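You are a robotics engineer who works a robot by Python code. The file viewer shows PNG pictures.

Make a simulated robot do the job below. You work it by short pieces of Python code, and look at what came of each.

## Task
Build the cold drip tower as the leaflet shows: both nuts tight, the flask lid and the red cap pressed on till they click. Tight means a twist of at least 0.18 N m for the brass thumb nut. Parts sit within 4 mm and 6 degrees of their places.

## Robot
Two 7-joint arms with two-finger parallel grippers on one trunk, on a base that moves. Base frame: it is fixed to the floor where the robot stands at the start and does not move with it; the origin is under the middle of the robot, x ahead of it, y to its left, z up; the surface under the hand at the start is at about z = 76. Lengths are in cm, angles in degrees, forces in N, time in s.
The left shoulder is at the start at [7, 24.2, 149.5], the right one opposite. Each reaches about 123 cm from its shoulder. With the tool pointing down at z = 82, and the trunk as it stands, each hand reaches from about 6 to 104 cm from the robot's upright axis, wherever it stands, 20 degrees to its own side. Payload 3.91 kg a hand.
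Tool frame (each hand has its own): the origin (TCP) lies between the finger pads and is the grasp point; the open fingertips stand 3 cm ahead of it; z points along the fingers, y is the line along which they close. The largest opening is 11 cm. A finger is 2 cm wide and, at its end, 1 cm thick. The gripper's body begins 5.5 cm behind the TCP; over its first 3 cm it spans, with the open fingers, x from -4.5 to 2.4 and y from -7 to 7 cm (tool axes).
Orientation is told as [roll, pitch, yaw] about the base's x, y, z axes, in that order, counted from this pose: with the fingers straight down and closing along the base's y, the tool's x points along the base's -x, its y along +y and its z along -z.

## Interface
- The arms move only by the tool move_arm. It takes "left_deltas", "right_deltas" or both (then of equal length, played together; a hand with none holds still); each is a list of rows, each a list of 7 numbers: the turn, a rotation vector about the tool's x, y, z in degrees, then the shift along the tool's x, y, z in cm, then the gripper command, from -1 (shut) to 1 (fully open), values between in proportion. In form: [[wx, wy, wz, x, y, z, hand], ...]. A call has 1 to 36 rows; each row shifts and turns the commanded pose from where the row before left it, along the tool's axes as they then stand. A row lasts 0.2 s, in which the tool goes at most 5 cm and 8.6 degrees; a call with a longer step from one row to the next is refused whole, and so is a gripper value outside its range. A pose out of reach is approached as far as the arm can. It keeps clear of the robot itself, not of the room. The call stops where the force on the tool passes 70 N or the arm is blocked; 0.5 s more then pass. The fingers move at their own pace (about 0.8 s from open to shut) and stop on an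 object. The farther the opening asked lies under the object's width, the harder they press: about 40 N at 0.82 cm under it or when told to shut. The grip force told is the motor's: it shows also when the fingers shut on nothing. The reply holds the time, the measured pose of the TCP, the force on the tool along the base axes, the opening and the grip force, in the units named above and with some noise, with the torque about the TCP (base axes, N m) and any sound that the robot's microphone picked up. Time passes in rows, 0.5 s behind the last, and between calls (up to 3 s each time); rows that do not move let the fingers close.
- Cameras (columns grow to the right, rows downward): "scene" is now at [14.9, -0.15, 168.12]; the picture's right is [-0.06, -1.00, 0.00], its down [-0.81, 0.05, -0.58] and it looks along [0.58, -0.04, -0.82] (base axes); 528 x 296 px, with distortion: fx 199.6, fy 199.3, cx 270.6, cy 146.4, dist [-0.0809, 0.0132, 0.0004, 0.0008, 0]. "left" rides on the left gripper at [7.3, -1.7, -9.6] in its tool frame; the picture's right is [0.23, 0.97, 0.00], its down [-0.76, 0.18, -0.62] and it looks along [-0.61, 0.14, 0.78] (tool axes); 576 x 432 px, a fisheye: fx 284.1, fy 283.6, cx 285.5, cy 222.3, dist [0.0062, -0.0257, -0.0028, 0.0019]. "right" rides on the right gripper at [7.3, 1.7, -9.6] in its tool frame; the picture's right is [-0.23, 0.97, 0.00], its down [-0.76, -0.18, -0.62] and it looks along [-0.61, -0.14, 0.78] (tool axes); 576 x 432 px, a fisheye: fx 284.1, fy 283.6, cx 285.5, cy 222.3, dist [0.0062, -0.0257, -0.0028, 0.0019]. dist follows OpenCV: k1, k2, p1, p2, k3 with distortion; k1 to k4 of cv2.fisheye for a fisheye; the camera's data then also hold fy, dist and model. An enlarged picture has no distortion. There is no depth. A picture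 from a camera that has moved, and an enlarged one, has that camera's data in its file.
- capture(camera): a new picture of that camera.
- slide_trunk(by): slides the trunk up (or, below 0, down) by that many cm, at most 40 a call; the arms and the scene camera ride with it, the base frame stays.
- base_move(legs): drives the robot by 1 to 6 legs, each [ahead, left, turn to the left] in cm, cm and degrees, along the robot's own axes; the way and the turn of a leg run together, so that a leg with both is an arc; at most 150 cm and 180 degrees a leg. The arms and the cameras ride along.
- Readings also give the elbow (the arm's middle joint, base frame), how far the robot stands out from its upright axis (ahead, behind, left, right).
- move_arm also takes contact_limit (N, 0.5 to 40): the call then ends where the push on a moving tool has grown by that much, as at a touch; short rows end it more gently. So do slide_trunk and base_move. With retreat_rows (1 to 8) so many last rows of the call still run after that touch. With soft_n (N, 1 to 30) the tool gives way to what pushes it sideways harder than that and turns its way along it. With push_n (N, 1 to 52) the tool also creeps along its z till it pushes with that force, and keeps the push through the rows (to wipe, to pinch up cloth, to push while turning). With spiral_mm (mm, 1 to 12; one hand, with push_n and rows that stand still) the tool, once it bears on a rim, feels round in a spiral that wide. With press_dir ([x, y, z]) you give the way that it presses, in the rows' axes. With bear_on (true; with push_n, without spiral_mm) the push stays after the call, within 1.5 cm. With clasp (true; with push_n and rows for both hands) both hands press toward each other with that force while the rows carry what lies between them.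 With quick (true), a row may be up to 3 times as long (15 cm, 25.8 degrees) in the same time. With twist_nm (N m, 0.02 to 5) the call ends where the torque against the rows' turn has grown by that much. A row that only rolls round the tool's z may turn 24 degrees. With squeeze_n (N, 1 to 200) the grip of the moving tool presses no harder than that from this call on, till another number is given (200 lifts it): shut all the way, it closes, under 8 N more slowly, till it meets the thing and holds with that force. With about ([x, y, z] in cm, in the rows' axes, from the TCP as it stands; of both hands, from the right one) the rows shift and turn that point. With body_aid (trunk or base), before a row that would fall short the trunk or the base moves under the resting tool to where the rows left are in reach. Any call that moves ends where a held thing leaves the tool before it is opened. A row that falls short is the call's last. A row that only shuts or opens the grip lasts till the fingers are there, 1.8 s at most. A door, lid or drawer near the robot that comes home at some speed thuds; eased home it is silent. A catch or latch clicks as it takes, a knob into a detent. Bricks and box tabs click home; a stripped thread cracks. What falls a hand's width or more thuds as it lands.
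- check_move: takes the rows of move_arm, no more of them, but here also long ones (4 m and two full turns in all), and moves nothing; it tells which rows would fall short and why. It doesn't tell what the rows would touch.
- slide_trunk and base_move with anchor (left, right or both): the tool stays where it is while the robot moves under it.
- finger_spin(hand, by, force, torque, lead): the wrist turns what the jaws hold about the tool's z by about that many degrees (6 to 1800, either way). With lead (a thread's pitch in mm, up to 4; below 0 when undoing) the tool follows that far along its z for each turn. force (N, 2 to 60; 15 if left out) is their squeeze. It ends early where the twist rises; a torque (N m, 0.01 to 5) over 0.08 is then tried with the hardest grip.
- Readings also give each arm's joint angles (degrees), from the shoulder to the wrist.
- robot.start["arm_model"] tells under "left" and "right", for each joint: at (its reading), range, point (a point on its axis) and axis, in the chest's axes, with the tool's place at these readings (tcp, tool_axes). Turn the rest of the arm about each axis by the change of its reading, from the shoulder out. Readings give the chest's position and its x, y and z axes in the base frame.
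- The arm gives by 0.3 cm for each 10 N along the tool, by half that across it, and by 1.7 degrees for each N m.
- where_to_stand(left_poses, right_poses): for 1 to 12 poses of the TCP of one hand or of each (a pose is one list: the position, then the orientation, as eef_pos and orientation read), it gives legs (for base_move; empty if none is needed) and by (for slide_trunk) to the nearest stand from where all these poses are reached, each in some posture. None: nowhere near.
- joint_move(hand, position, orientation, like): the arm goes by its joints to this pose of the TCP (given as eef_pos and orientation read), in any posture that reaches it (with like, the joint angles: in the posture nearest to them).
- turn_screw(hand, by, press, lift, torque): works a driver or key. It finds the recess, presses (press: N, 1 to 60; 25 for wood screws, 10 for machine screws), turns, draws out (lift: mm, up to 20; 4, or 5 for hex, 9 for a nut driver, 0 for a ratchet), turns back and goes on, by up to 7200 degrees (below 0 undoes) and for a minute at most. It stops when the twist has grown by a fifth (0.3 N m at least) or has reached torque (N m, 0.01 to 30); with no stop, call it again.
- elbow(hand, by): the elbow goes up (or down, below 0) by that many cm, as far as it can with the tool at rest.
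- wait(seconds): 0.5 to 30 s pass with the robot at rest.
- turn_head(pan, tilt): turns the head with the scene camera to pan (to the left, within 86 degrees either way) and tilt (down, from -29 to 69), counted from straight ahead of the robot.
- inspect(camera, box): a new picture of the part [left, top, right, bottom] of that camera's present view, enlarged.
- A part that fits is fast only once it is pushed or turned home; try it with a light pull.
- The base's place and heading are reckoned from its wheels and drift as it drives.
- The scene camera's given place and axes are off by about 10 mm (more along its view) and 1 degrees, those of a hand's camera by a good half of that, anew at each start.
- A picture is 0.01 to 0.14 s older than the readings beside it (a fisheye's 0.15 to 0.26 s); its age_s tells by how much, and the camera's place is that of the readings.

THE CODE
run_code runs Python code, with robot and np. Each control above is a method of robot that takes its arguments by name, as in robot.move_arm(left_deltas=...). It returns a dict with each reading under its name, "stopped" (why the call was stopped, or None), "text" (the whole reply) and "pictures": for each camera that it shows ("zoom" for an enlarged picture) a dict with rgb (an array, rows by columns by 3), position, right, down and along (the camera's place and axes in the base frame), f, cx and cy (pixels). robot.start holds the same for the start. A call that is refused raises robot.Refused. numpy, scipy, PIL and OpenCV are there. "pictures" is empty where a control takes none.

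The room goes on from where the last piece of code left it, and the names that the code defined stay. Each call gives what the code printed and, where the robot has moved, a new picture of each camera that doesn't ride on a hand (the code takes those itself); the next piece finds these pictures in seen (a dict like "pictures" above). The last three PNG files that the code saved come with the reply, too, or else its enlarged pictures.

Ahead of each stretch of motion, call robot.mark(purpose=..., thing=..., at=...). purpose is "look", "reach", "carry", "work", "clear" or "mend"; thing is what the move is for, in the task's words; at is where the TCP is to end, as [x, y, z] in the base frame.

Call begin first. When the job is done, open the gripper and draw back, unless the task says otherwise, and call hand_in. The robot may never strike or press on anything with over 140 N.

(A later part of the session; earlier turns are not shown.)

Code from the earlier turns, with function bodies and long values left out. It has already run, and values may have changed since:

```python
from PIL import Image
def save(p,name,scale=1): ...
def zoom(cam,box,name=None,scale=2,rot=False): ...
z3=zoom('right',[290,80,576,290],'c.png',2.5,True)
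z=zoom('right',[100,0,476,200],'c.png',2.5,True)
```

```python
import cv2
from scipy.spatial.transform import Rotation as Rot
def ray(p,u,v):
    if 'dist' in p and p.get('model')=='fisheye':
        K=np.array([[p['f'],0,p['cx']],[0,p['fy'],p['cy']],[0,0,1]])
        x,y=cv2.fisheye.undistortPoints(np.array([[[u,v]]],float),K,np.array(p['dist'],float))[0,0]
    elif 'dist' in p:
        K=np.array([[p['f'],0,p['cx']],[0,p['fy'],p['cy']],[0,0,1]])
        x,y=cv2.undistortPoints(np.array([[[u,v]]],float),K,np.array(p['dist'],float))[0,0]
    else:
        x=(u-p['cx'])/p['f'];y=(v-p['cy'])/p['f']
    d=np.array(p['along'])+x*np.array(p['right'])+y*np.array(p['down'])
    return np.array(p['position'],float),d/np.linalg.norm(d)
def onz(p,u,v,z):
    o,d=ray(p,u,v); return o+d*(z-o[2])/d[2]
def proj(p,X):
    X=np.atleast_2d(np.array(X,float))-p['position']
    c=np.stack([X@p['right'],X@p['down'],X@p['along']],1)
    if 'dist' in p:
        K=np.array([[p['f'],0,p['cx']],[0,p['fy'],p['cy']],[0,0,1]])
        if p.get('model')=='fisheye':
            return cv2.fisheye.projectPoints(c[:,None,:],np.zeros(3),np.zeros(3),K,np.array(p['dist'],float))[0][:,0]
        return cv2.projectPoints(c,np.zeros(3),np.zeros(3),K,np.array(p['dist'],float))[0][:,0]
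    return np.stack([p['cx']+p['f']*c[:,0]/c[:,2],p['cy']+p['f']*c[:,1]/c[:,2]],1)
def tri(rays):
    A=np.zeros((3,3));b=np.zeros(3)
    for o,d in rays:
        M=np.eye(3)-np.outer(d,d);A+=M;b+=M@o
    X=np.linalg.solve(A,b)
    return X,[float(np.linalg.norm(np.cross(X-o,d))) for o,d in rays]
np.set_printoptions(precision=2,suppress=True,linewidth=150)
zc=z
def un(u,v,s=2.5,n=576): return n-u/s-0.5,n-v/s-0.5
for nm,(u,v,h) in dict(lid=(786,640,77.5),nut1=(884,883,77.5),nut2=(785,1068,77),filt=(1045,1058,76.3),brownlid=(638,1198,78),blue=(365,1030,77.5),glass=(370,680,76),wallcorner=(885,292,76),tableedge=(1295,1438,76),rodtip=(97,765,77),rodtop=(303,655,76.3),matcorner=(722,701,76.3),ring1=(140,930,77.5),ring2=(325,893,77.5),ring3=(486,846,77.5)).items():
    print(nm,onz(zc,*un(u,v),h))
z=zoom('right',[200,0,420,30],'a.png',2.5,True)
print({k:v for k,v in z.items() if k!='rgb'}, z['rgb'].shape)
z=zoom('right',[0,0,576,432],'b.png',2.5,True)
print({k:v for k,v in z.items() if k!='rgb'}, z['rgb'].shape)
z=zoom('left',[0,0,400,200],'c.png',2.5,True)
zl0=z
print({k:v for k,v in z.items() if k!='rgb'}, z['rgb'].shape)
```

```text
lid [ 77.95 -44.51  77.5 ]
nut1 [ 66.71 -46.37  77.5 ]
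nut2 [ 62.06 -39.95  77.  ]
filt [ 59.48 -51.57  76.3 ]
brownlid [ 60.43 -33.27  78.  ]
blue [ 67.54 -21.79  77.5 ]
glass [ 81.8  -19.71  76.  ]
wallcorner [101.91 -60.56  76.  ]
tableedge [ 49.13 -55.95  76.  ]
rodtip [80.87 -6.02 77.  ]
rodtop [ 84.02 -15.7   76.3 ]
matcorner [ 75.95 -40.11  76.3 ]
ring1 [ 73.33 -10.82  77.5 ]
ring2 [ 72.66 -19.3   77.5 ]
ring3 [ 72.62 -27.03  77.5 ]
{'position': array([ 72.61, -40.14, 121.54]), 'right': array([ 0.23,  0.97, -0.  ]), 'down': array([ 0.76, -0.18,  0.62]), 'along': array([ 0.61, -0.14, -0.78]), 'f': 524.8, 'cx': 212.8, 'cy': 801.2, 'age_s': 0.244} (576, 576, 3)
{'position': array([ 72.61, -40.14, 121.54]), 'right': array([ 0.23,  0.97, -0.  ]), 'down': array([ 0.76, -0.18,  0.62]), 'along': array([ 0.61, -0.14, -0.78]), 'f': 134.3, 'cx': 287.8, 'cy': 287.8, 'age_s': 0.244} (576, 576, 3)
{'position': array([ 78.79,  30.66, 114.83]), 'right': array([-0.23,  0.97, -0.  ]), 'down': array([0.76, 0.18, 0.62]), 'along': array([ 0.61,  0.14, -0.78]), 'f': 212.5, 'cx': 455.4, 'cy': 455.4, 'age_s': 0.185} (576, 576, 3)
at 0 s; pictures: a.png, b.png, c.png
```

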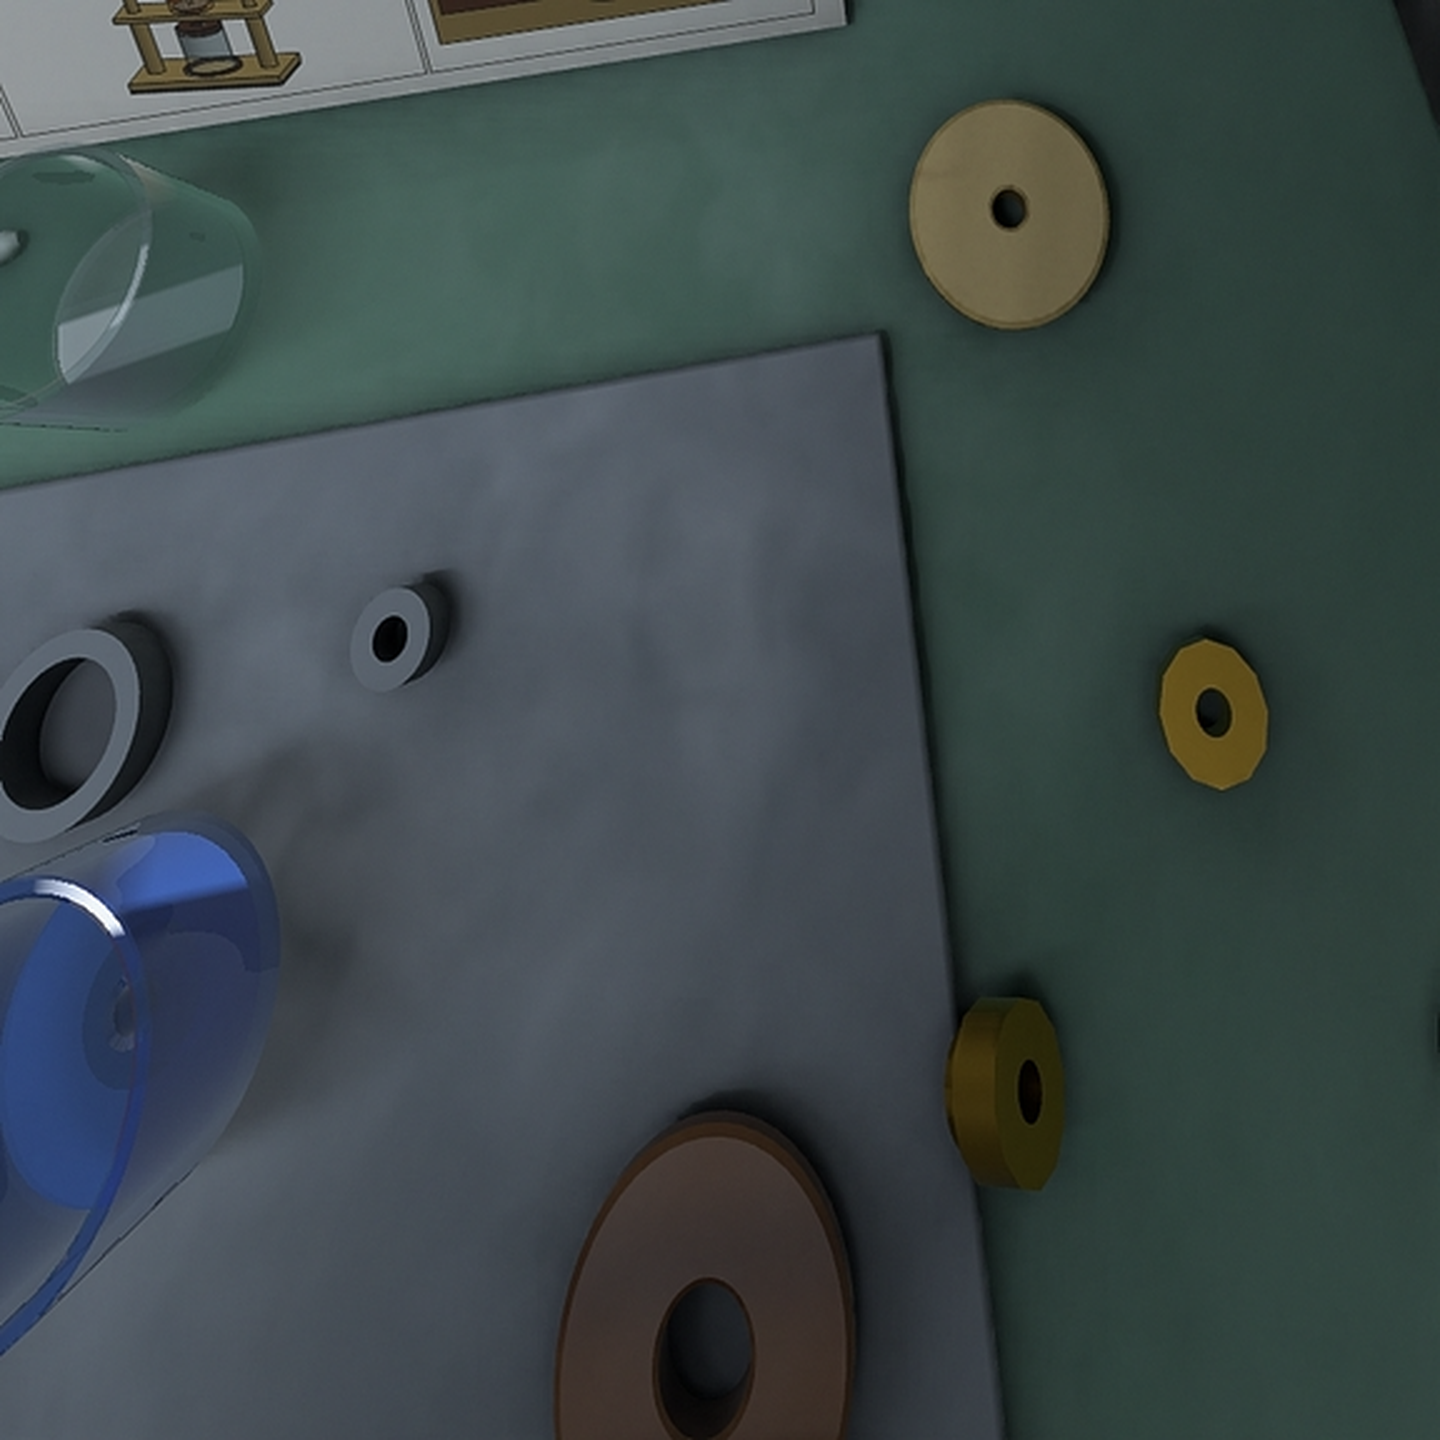

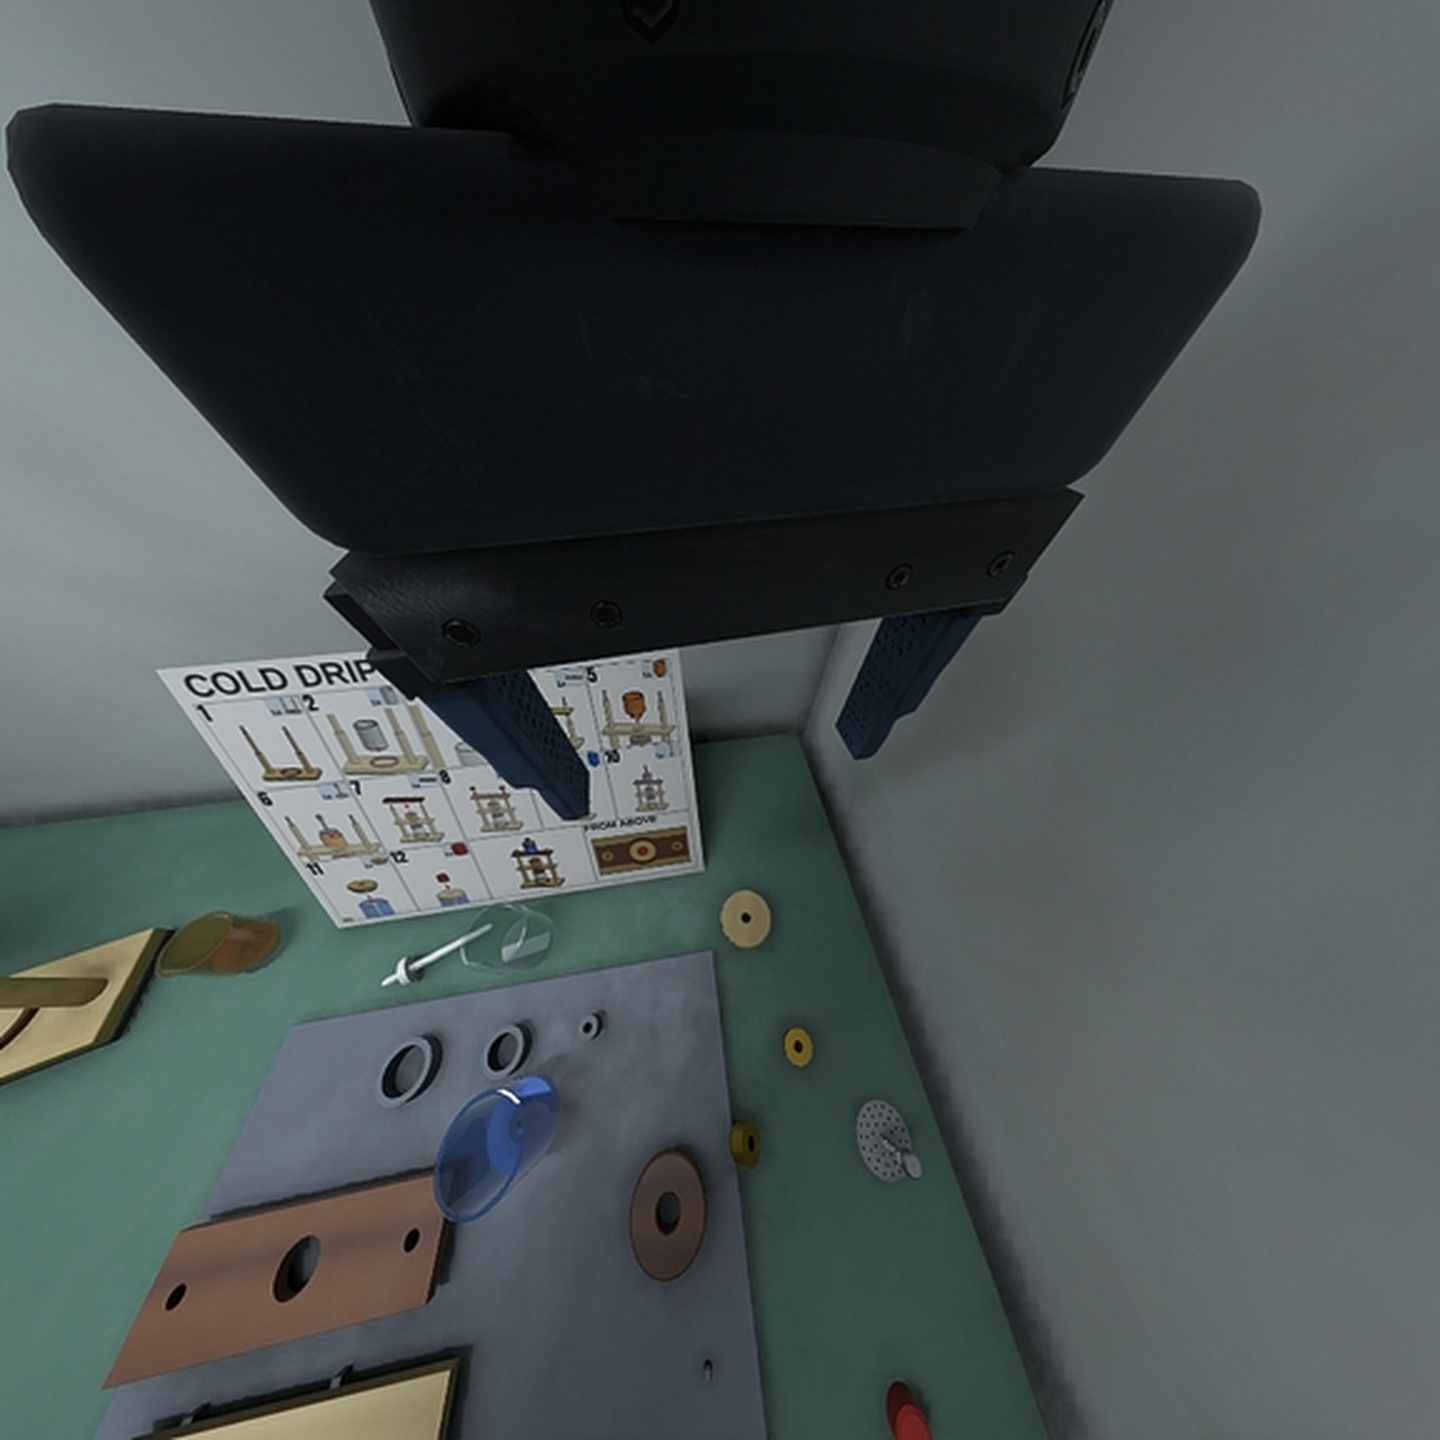

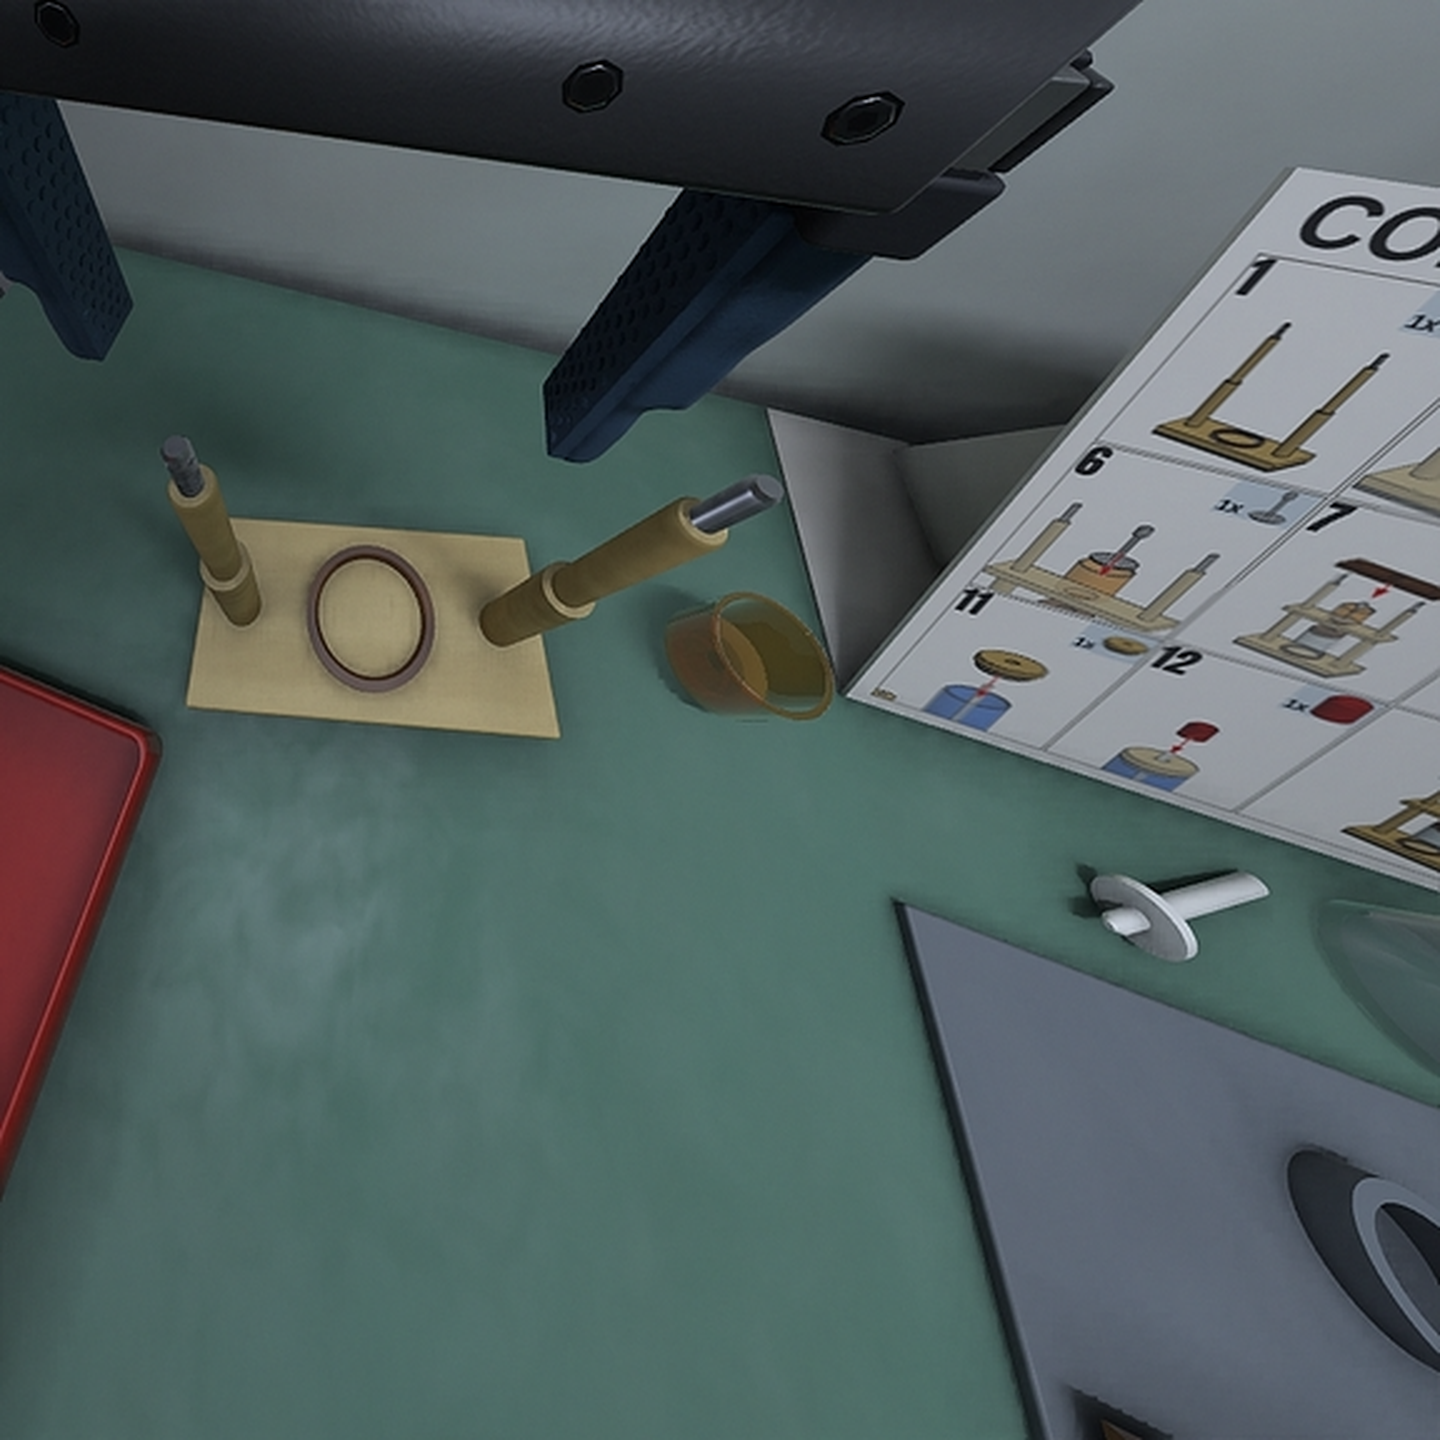

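```python
from PIL import ImageDraw
PICS={}
state=dict(robot.start)
def cam_now(cam):
    return robot.capture(camera=cam)['pictures'][cam]
def look(cam,X,half,key=None,base=None):
    b=base or cam_now(cam)
    X=np.array(X,float)
    c=proj(b,X)[0]
    dist=np.linalg.norm(X-b['position'])
    h=half/dist*b['f']
    H,W=b['rgb'].shape[:2]
    box=[max(0,c[0]-h),max(0,c[1]-h),min(W,c[0]+h),min(H,c[1]+h)]
    if box[3]-box[1]<8: box[3]=box[1]+8
    r=robot.inspect(camera=cam,box=[int(round(x)) for x in box])
    p=r['pictures']['zoom'];p['cam']=cam
    if key: PICS[key]=p
    return p
def topview(p,c,half,n=700,z=None,grid=1.0,gain=None):
    # picture rectified to plane z; up=+x, left=+y
    z=c[2] if z is None else z
    s=(np.arange(n)+0.5)/n*2*half-half
    Y,X=np.meshgrid(c[1]-s,c[0]-s)
    uv=proj(p,np.stack([X.ravel(),Y.ravel(),np.full(n*n,z)],1)).astype(np.float32)
    im=cv2.remap(p['rgb'],uv[:,0].reshape(n,n),uv[:,1].reshape(n,n),cv2.INTER_CUBIC)
    g=gain or 235/max(60,np.percentile(im,99.5))
    im=Image.fromarray(np.clip(im*float(g),0,255).astype(np.uint8));d=ImageDraw.Draw(im)
    if grid:
        for x in np.arange(np.ceil((c[0]-half)/grid)*grid,c[0]+half,grid):
            v=(c[0]+half-x)/(2*half)*n; d.line([(0,v),(8,v)],fill='yellow');d.text((10,v-5),f'{x:g}',fill='yellow')
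            for y in np.arange(np.ceil((c[1]-half)/grid)*grid,c[1]+half,grid):
                u=(c[1]+half-y)/(2*half)*n; d.point([(u,v),(u+1,v),(u-1,v),(u,v+1),(u,v-1)],fill='yellow')
        for y in np.arange(np.ceil((c[1]-half)/grid)*grid,c[1]+half,grid):
            u=(c[1]+half-y)/(2*half)*n; d.line([(u,0),(u,8)],fill='yellow');d.text((u-6,10),f'{y:g}',fill='yellow')
    return im
def tile(ims,name,cols=None):
    cols=cols or len(ims); w=max(i.width for i in ims);h=max(i.height for i in ims)
    rows=(len(ims)+cols-1)//cols
    T=Image.new('RGB',(w*cols,h*rows))
    for k,i in enumerate(ims): T.paste(i,((k%cols)*w,(k//cols)*h))
    T.save(name)
def img(p,scale=1,rot=False):
    im=Image.fromarray(p['rgb'])
    if scale!=1: im=im.resize((int(im.width*scale),int(im.height*scale)),Image.LANCZOS)
    return im.rotate(180) if rot else im
print(onz(zl0,*un(371,618),77.8))
S0=cam_now('scene');L0=cam_now('left');R0=cam_now('right')
print(robot.capture(camera='left').keys())
a=look('scene',[80,28,87],20,'s0_stand',S0)
b=look('left',[81.5,28,78],12,'l0_stand',L0)
save(a,'a.png',2.5);save(b,'b.png',2)
for nm,(u,v) in dict(fl=(126,196),fr=(300,205),bl=(167,110)).items(): print(nm,onz(S0,u,v,76))
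print(a['f'],b['f'])
```

```text
[84.58 27.6  77.8 ]
dict_keys(['stopped', 'text', 'taken', 'pictures'])
fl [54.02 69.66 76.  ]
fr [ 45.31 -16.19  76.  ]
bl [113.96  62.72  76.  ]
778.1 639.9
at 0 s; pictures: a.png, b.png
```

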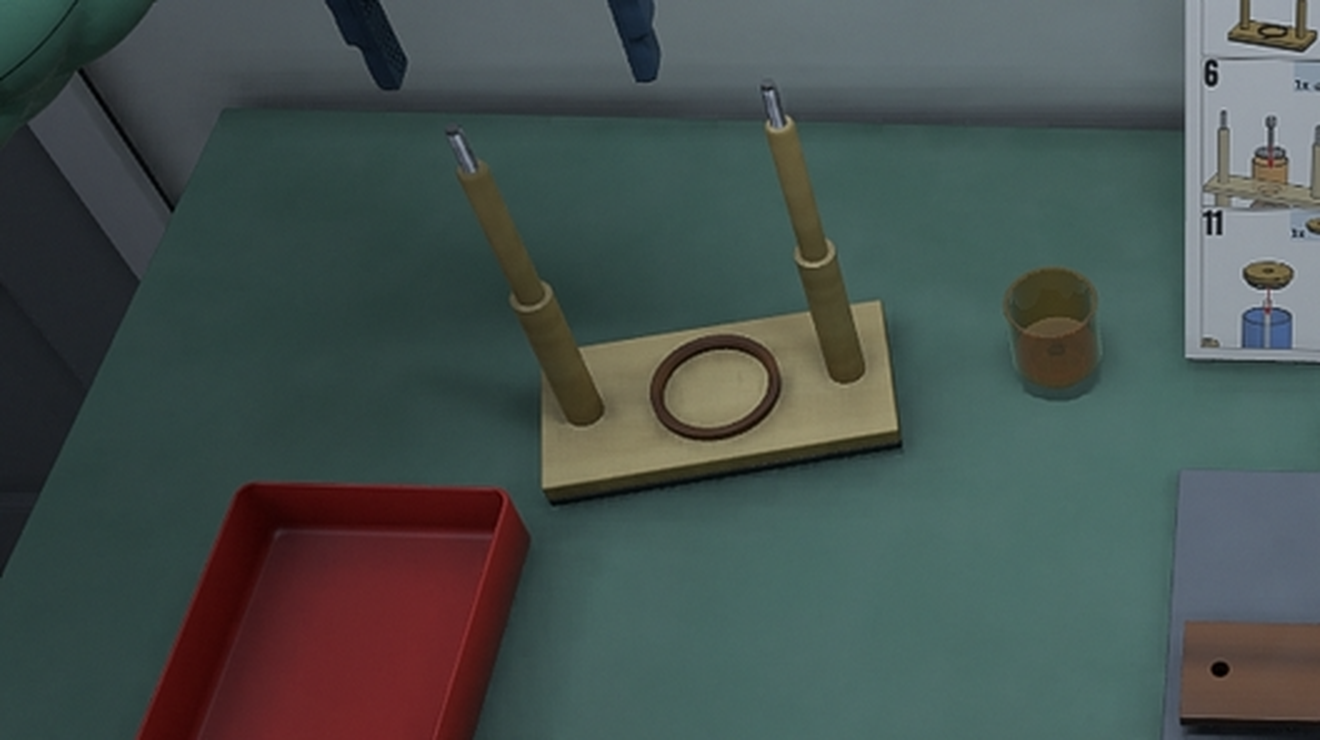

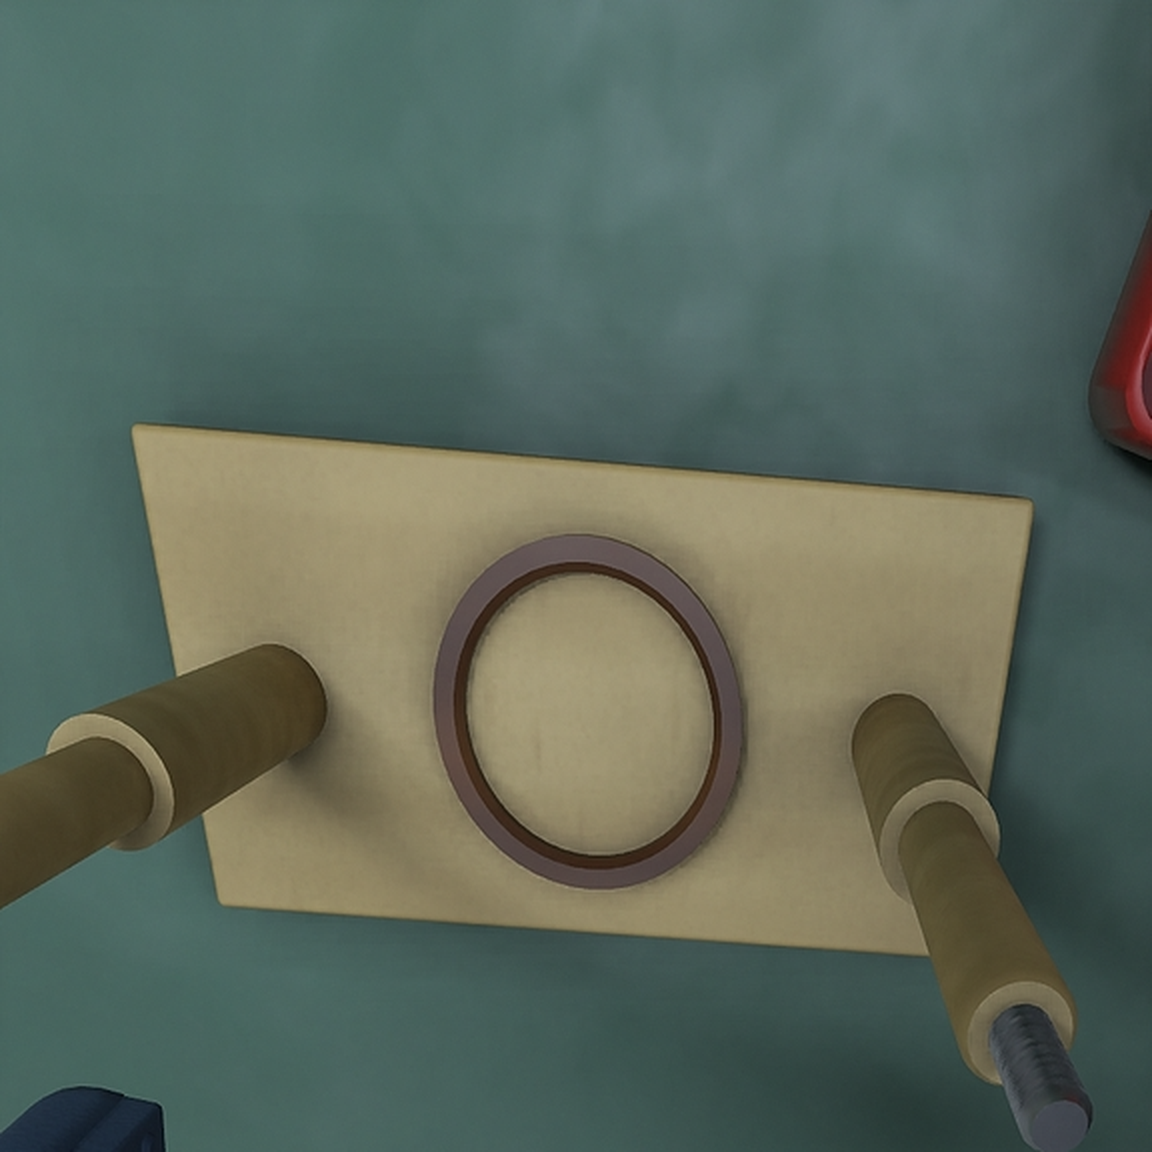

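```python
def px(u,v,s): return u/s-0.5,v/s-0.5
pairs={'studL':((455,131),(176,445)),'studR':((768,84),(768,488)),'shL':((472,170),(191,487)),'shR':((779,125),(703,522)),'midL':((531,296),(227,570)),'midR':((816,253),(566,589)),'ring':((716,385),(371,618)),'cFL':((543,489),(188,706)),'cFR':((900,431),(560,738)),'cBR':((882,300),(526,538)),'cuptop':((1051,301),(772,655))}
for k,(s,l) in pairs.items():
    print(k,*tri([ray(a,*px(*s,2.5)),ray(zl0,*un(*l))]))
AM=robot.start['arm_model']
def fk(hand,q,st=None):
    st=st or state
    m=AM[hand];P=np.array(m['point'],float);A=np.array(m['axis'],float);t=np.array(m['tcp'],float);T=np.array(m['tool_axes'],float).T
    for i in range(7):
        R=Rot.from_rotvec(A[i]/np.linalg.norm(A[i])*np.radians(q[i]-m['at'][i])).as_matrix()
        P[i+1:]=(P[i+1:]-P[i])@R.T+P[i];A[i+1:]=A[i+1:]@R.T;t=R@(t-P[i])+P[i];T=R@T
    C=np.array(st['chest axes']).T;c=np.array(st['chest position'])
    return P@C.T+c,C@t+c,C@T
for h in ('left','right'):
    P,t,T=fk(h,state[h+'_joint angles']);print(P,t,T,np.linalg.norm(P[3]-P[1]),np.linalg.norm(P[5]-P[3]))
print(robot.where_to_stand(right_poses=[[84,28,84,0,0,15],[82,36,102,0,0,15],[84,28,120,0,0,15],[60,-51,82,0,0,90],[50,-48,79,0,0,90],[82,-20,82,0,0,0]])['text'])
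print(robot.where_to_stand(left_poses=[[84,28,84,0,0,15],[82,36,102,0,0,15],[84,28,120,0,0,15],[60,-51,82,0,0,-90],[50,-48,79,0,0,-90],[82,-20,82,0,0,0],[78,-44,79,0,0,-60]])['text'])
```

```text
studL [ 83.49  34.88 101.91] [0.11584552760801559, 0.11584552760801559]
studR [ 85.95  20.34 101.66] [0.091257379352291, 0.09125737935226674]
shL [83.27 34.83 99.49] [0.09329634235784934, 0.0932963423578549]
shR [85.88 20.37 98.98] [0.08705208561055024, 0.0870520856105884]
midL [82.97 34.71 90.46] [0.04617320504619413, 0.04617320504619268]
midR [85.87 20.46 89.39] [0.1744076708091749, 0.17440767080918382]
ring [84.23 27.69 80.58] [0.15762138673266035, 0.15762138673264212]
cFL [78.12 36.49 79.96] [0.0018952801730109023, 0.0018952801730215386]
cFR [81.32 17.32 79.28] [0.1172529510007005, 0.11725295100068513]
cBR [90.94 18.82 79.47] [0.1079667979010115, 0.10796679790101478]
cuptop [86.78  8.43 83.46] [0.1701511191912787, 0.17015111919124756]
[[  7.01  15.72 149.43]
 [  7.01  24.38 149.43]
 [ 16.35  34.55 140.91]
 [ 41.07  56.08 121.62]
 [ 56.39  50.23 121.4 ]
 [ 85.02  32.4  125.21]
 [ 85.07  32.41 119.71]] [ 85.17  32.45 106.21] [[-1.   -0.    0.01]
 [-0.    1.    0.  ]
 [-0.01  0.   -1.  ]] 54.21048000791596 50.04974882548182
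[[  7.01 -15.46 149.43]
 [  7.01 -24.12 149.43]
 [ 17.36 -19.65 137.76]
 [ 44.11 -11.47 111.98]
 [ 56.9  -20.65 116.53]
 [ 78.63 -41.95 131.6 ]
 [ 78.68 -41.93 126.1 ]] [ 78.82 -41.91 112.61] [[-1.   -0.    0.01]
 [-0.    1.    0.  ]
 [-0.01  0.   -1.  ]] 54.20345022440742 50.05510042207268
legs: [[15.0, 7.5, 0.0]]
by: -10.0
legs: [[15.0, -22.5, 0.0]]
by: 0.0
at 0 s; pictures: scene
```

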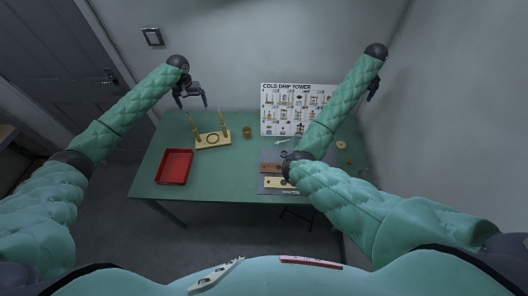

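```python
g1=look('scene',[84,32,115],13,None,S0)
save(g1,'a.png',2.5)
g2=zoom('right',[470,200,576,400],'b.png',2,True)
g3=zoom('left',[0,250,80,432],'c.png',2,True)
```

```text
at 0 s; pictures: a.png, b.png, c.png
```

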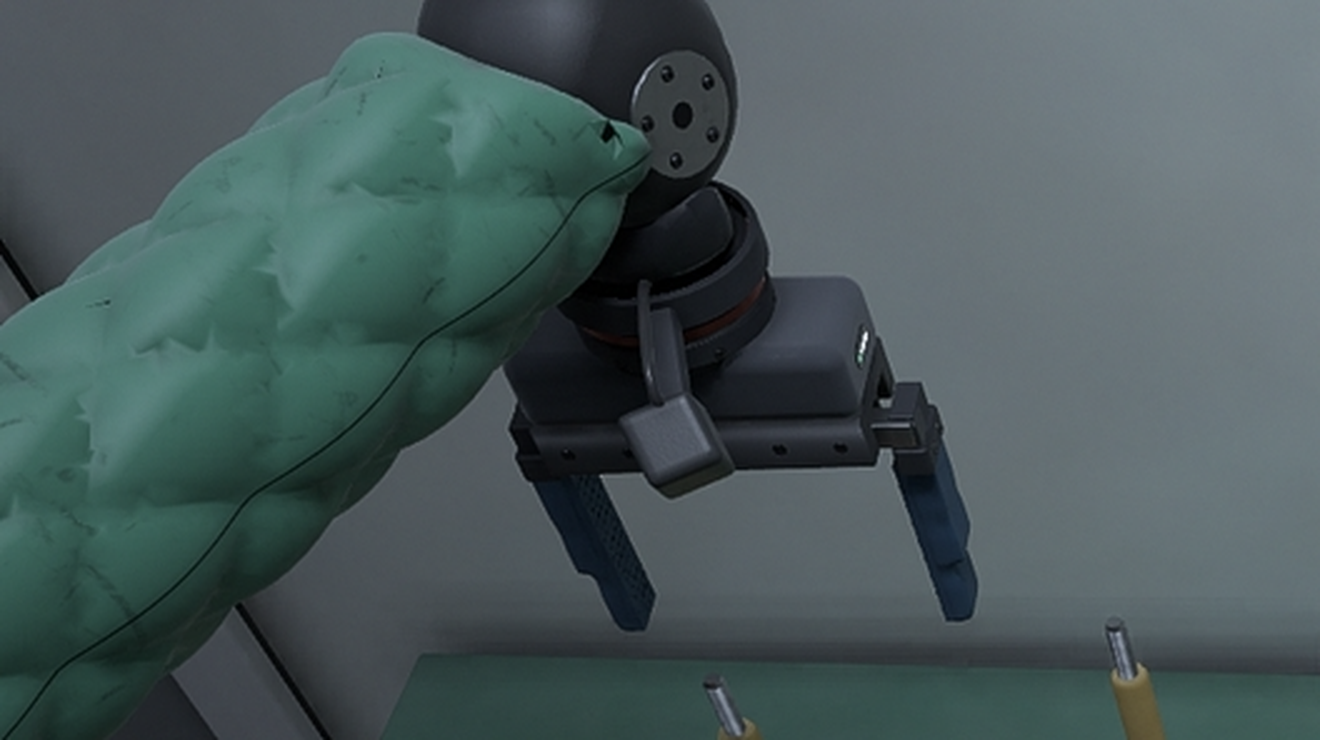

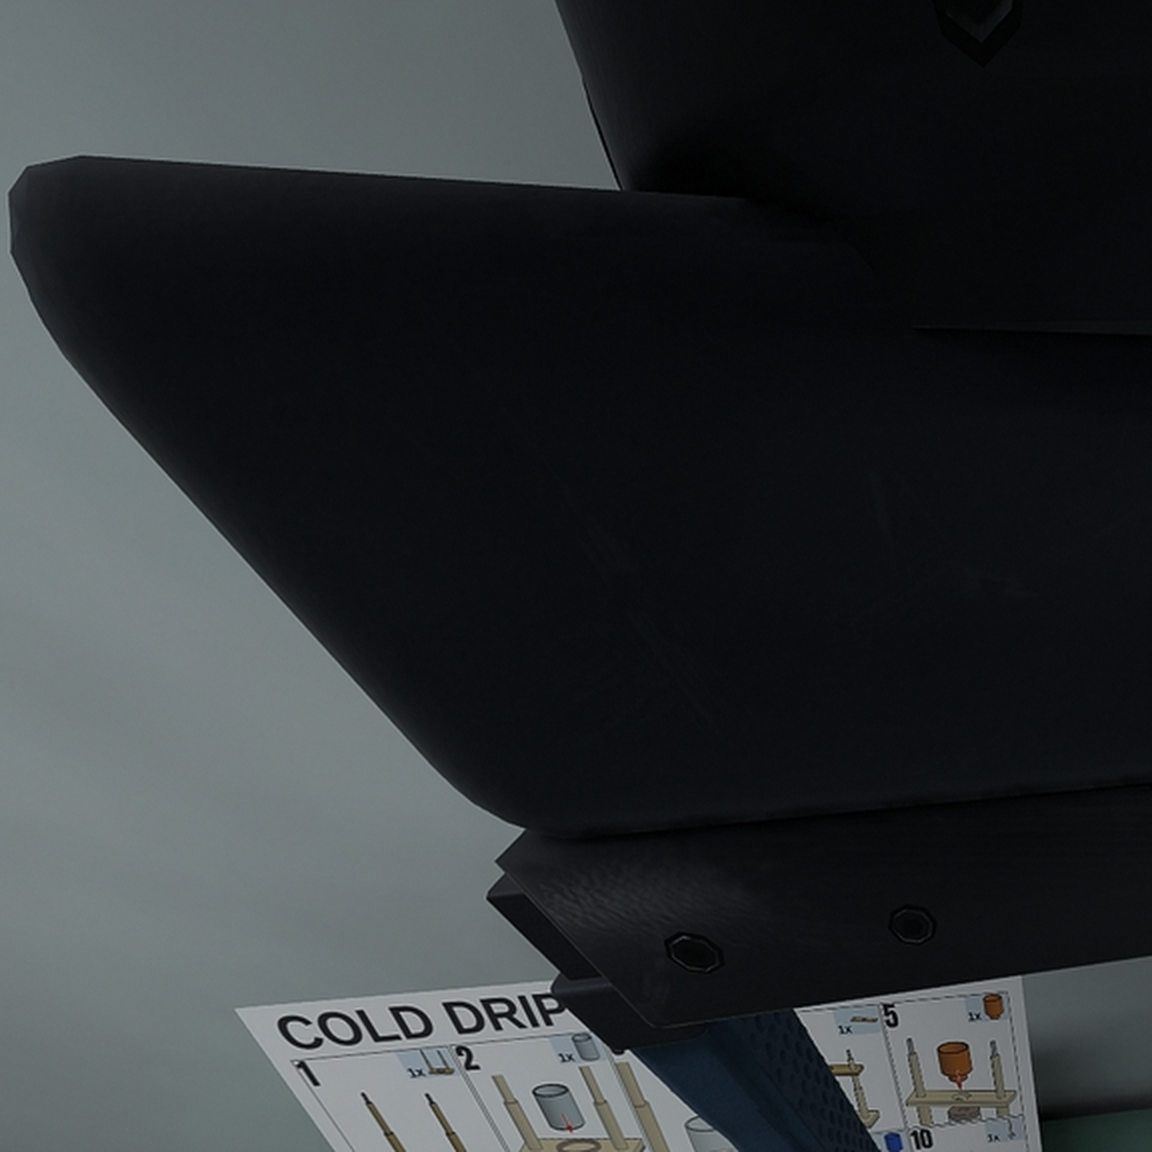

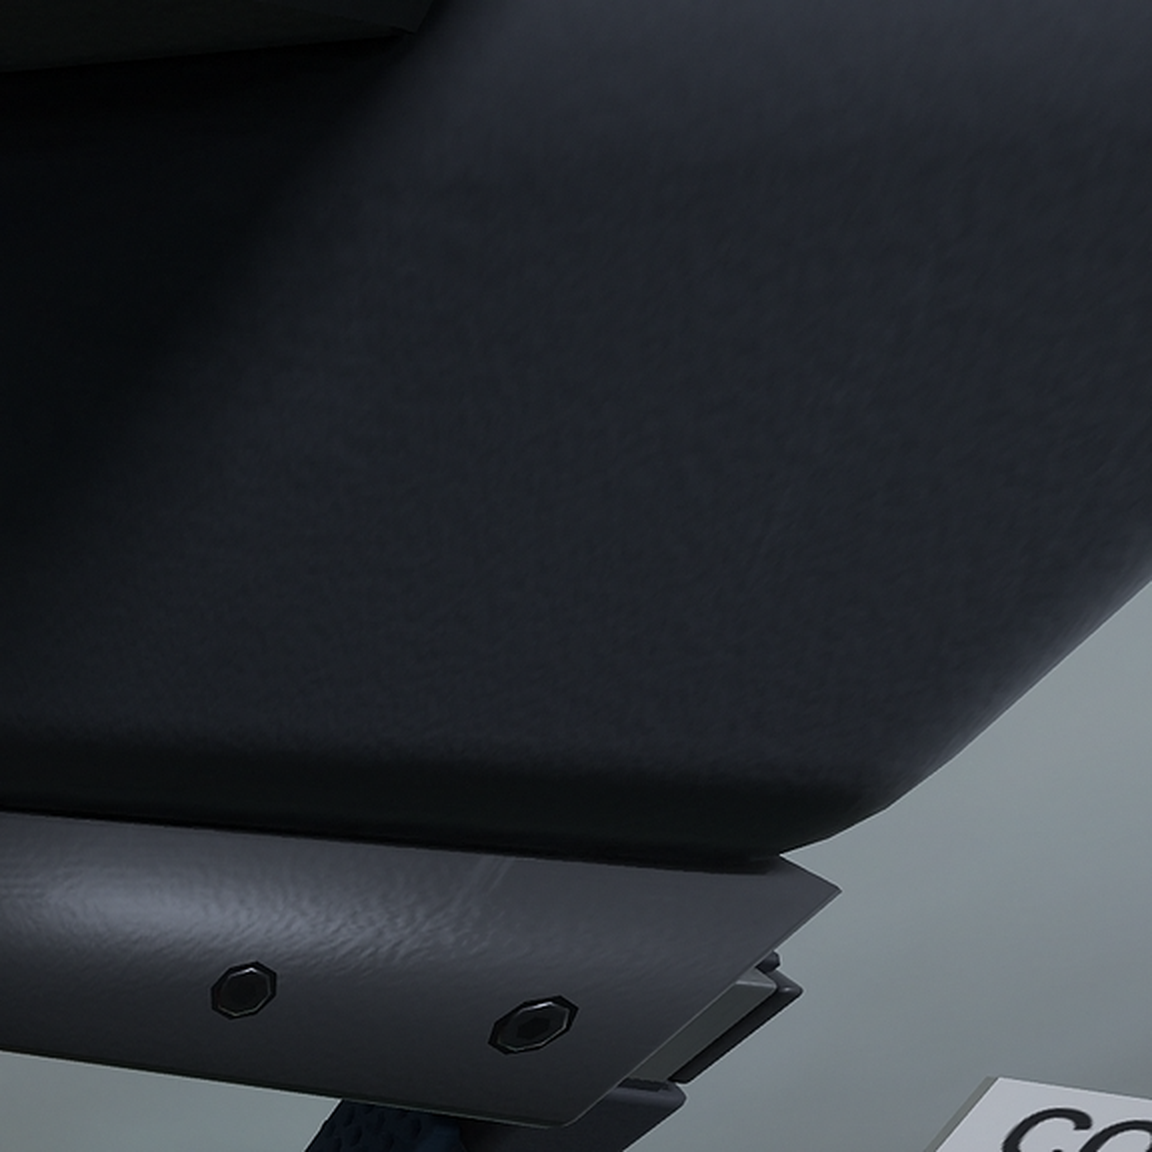

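```python
R00=np.diag([-1.,1,-1])
def Rof(o): return Rot.from_euler('xyz',o,degrees=True).as_matrix()@R00
def eul(R): return Rot.from_matrix(R@R00.T).as_euler('xyz',degrees=True)
def bright(p,scale=1,rot=False,g=0.5):
    im=Image.fromarray((255*(p['rgb']/255.)**g).astype(np.uint8))
    if scale!=1: im=im.resize((int(im.width*scale),int(im.height*scale)),Image.LANCZOS)
    return im.rotate(180) if rot else im
Rr=Rof(state['right_orientation']);pr=np.array(state['right_eef_pos'])
f1=look('right',pr+Rr@[0,5.5,1.5],3,'r0_fp',R0);f2=look('right',pr+Rr@[0,-5.5,1.5],3,'r0_fm',R0)
tile([bright(f1,1.5),bright(f2,1.5)],'a.png')
for k,X,h in [('ring1',[73.3,-10.8,77.5],4),('ring2',[72.7,-19.3,77.5],4),('ring3',[72.6,-27,77.5],4),('tlid',[78,-44.5,77.5],4),('nut1',[66.7,-46.4,77.5],4),('glass',[82,-19.7,80],7),('rod',[82.5,-11,77],7)]:
    look('right',X,h,'r0_'+k,R0)
PICS['r0_wide']=zc;zc['cam']='right'
for k,X,h in [('ring',[84.5,27.7,78],5),('studL',[83.4,34.9,100],3),('studR',[86,20.4,100],3),('midL',[83.2,34.9,89],3),('midR',[86,20.4,89],3),('cup',[87,8.5,80],6)]:
    look('left',X,h,'l0_'+k,L0)
tile([img(PICS[k],1,True) for k in ['l0_ring','l0_studL','l0_studR','l0_midL','l0_midR','l0_cup']],'b.png',3)
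tile([img(PICS['r0_'+k],1,True) for k in ['ring1','ring3','tlid','nut1','glass','rod']],'c.png',3)
np.set_printoptions(precision=3)
print({k:v for k,v in R0.items() if k!='rgb'})
```

```text
{'position': array([ 72.61, -40.14, 121.54]), 'right': array([ 0.227,  0.974, -0.   ]), 'down': array([ 0.761, -0.177,  0.624]), 'along': array([ 0.608, -0.142, -0.781]), 'f': 284.1, 'cx': 285.5, 'cy': 222.3, 'fy': 283.6, 'dist': array([ 0.006, -0.026, -0.003,  0.002]), 'model': 'fisheye', 'age_s': 0.244}
at 0 s; pictures: a.png, b.png, c.png
```

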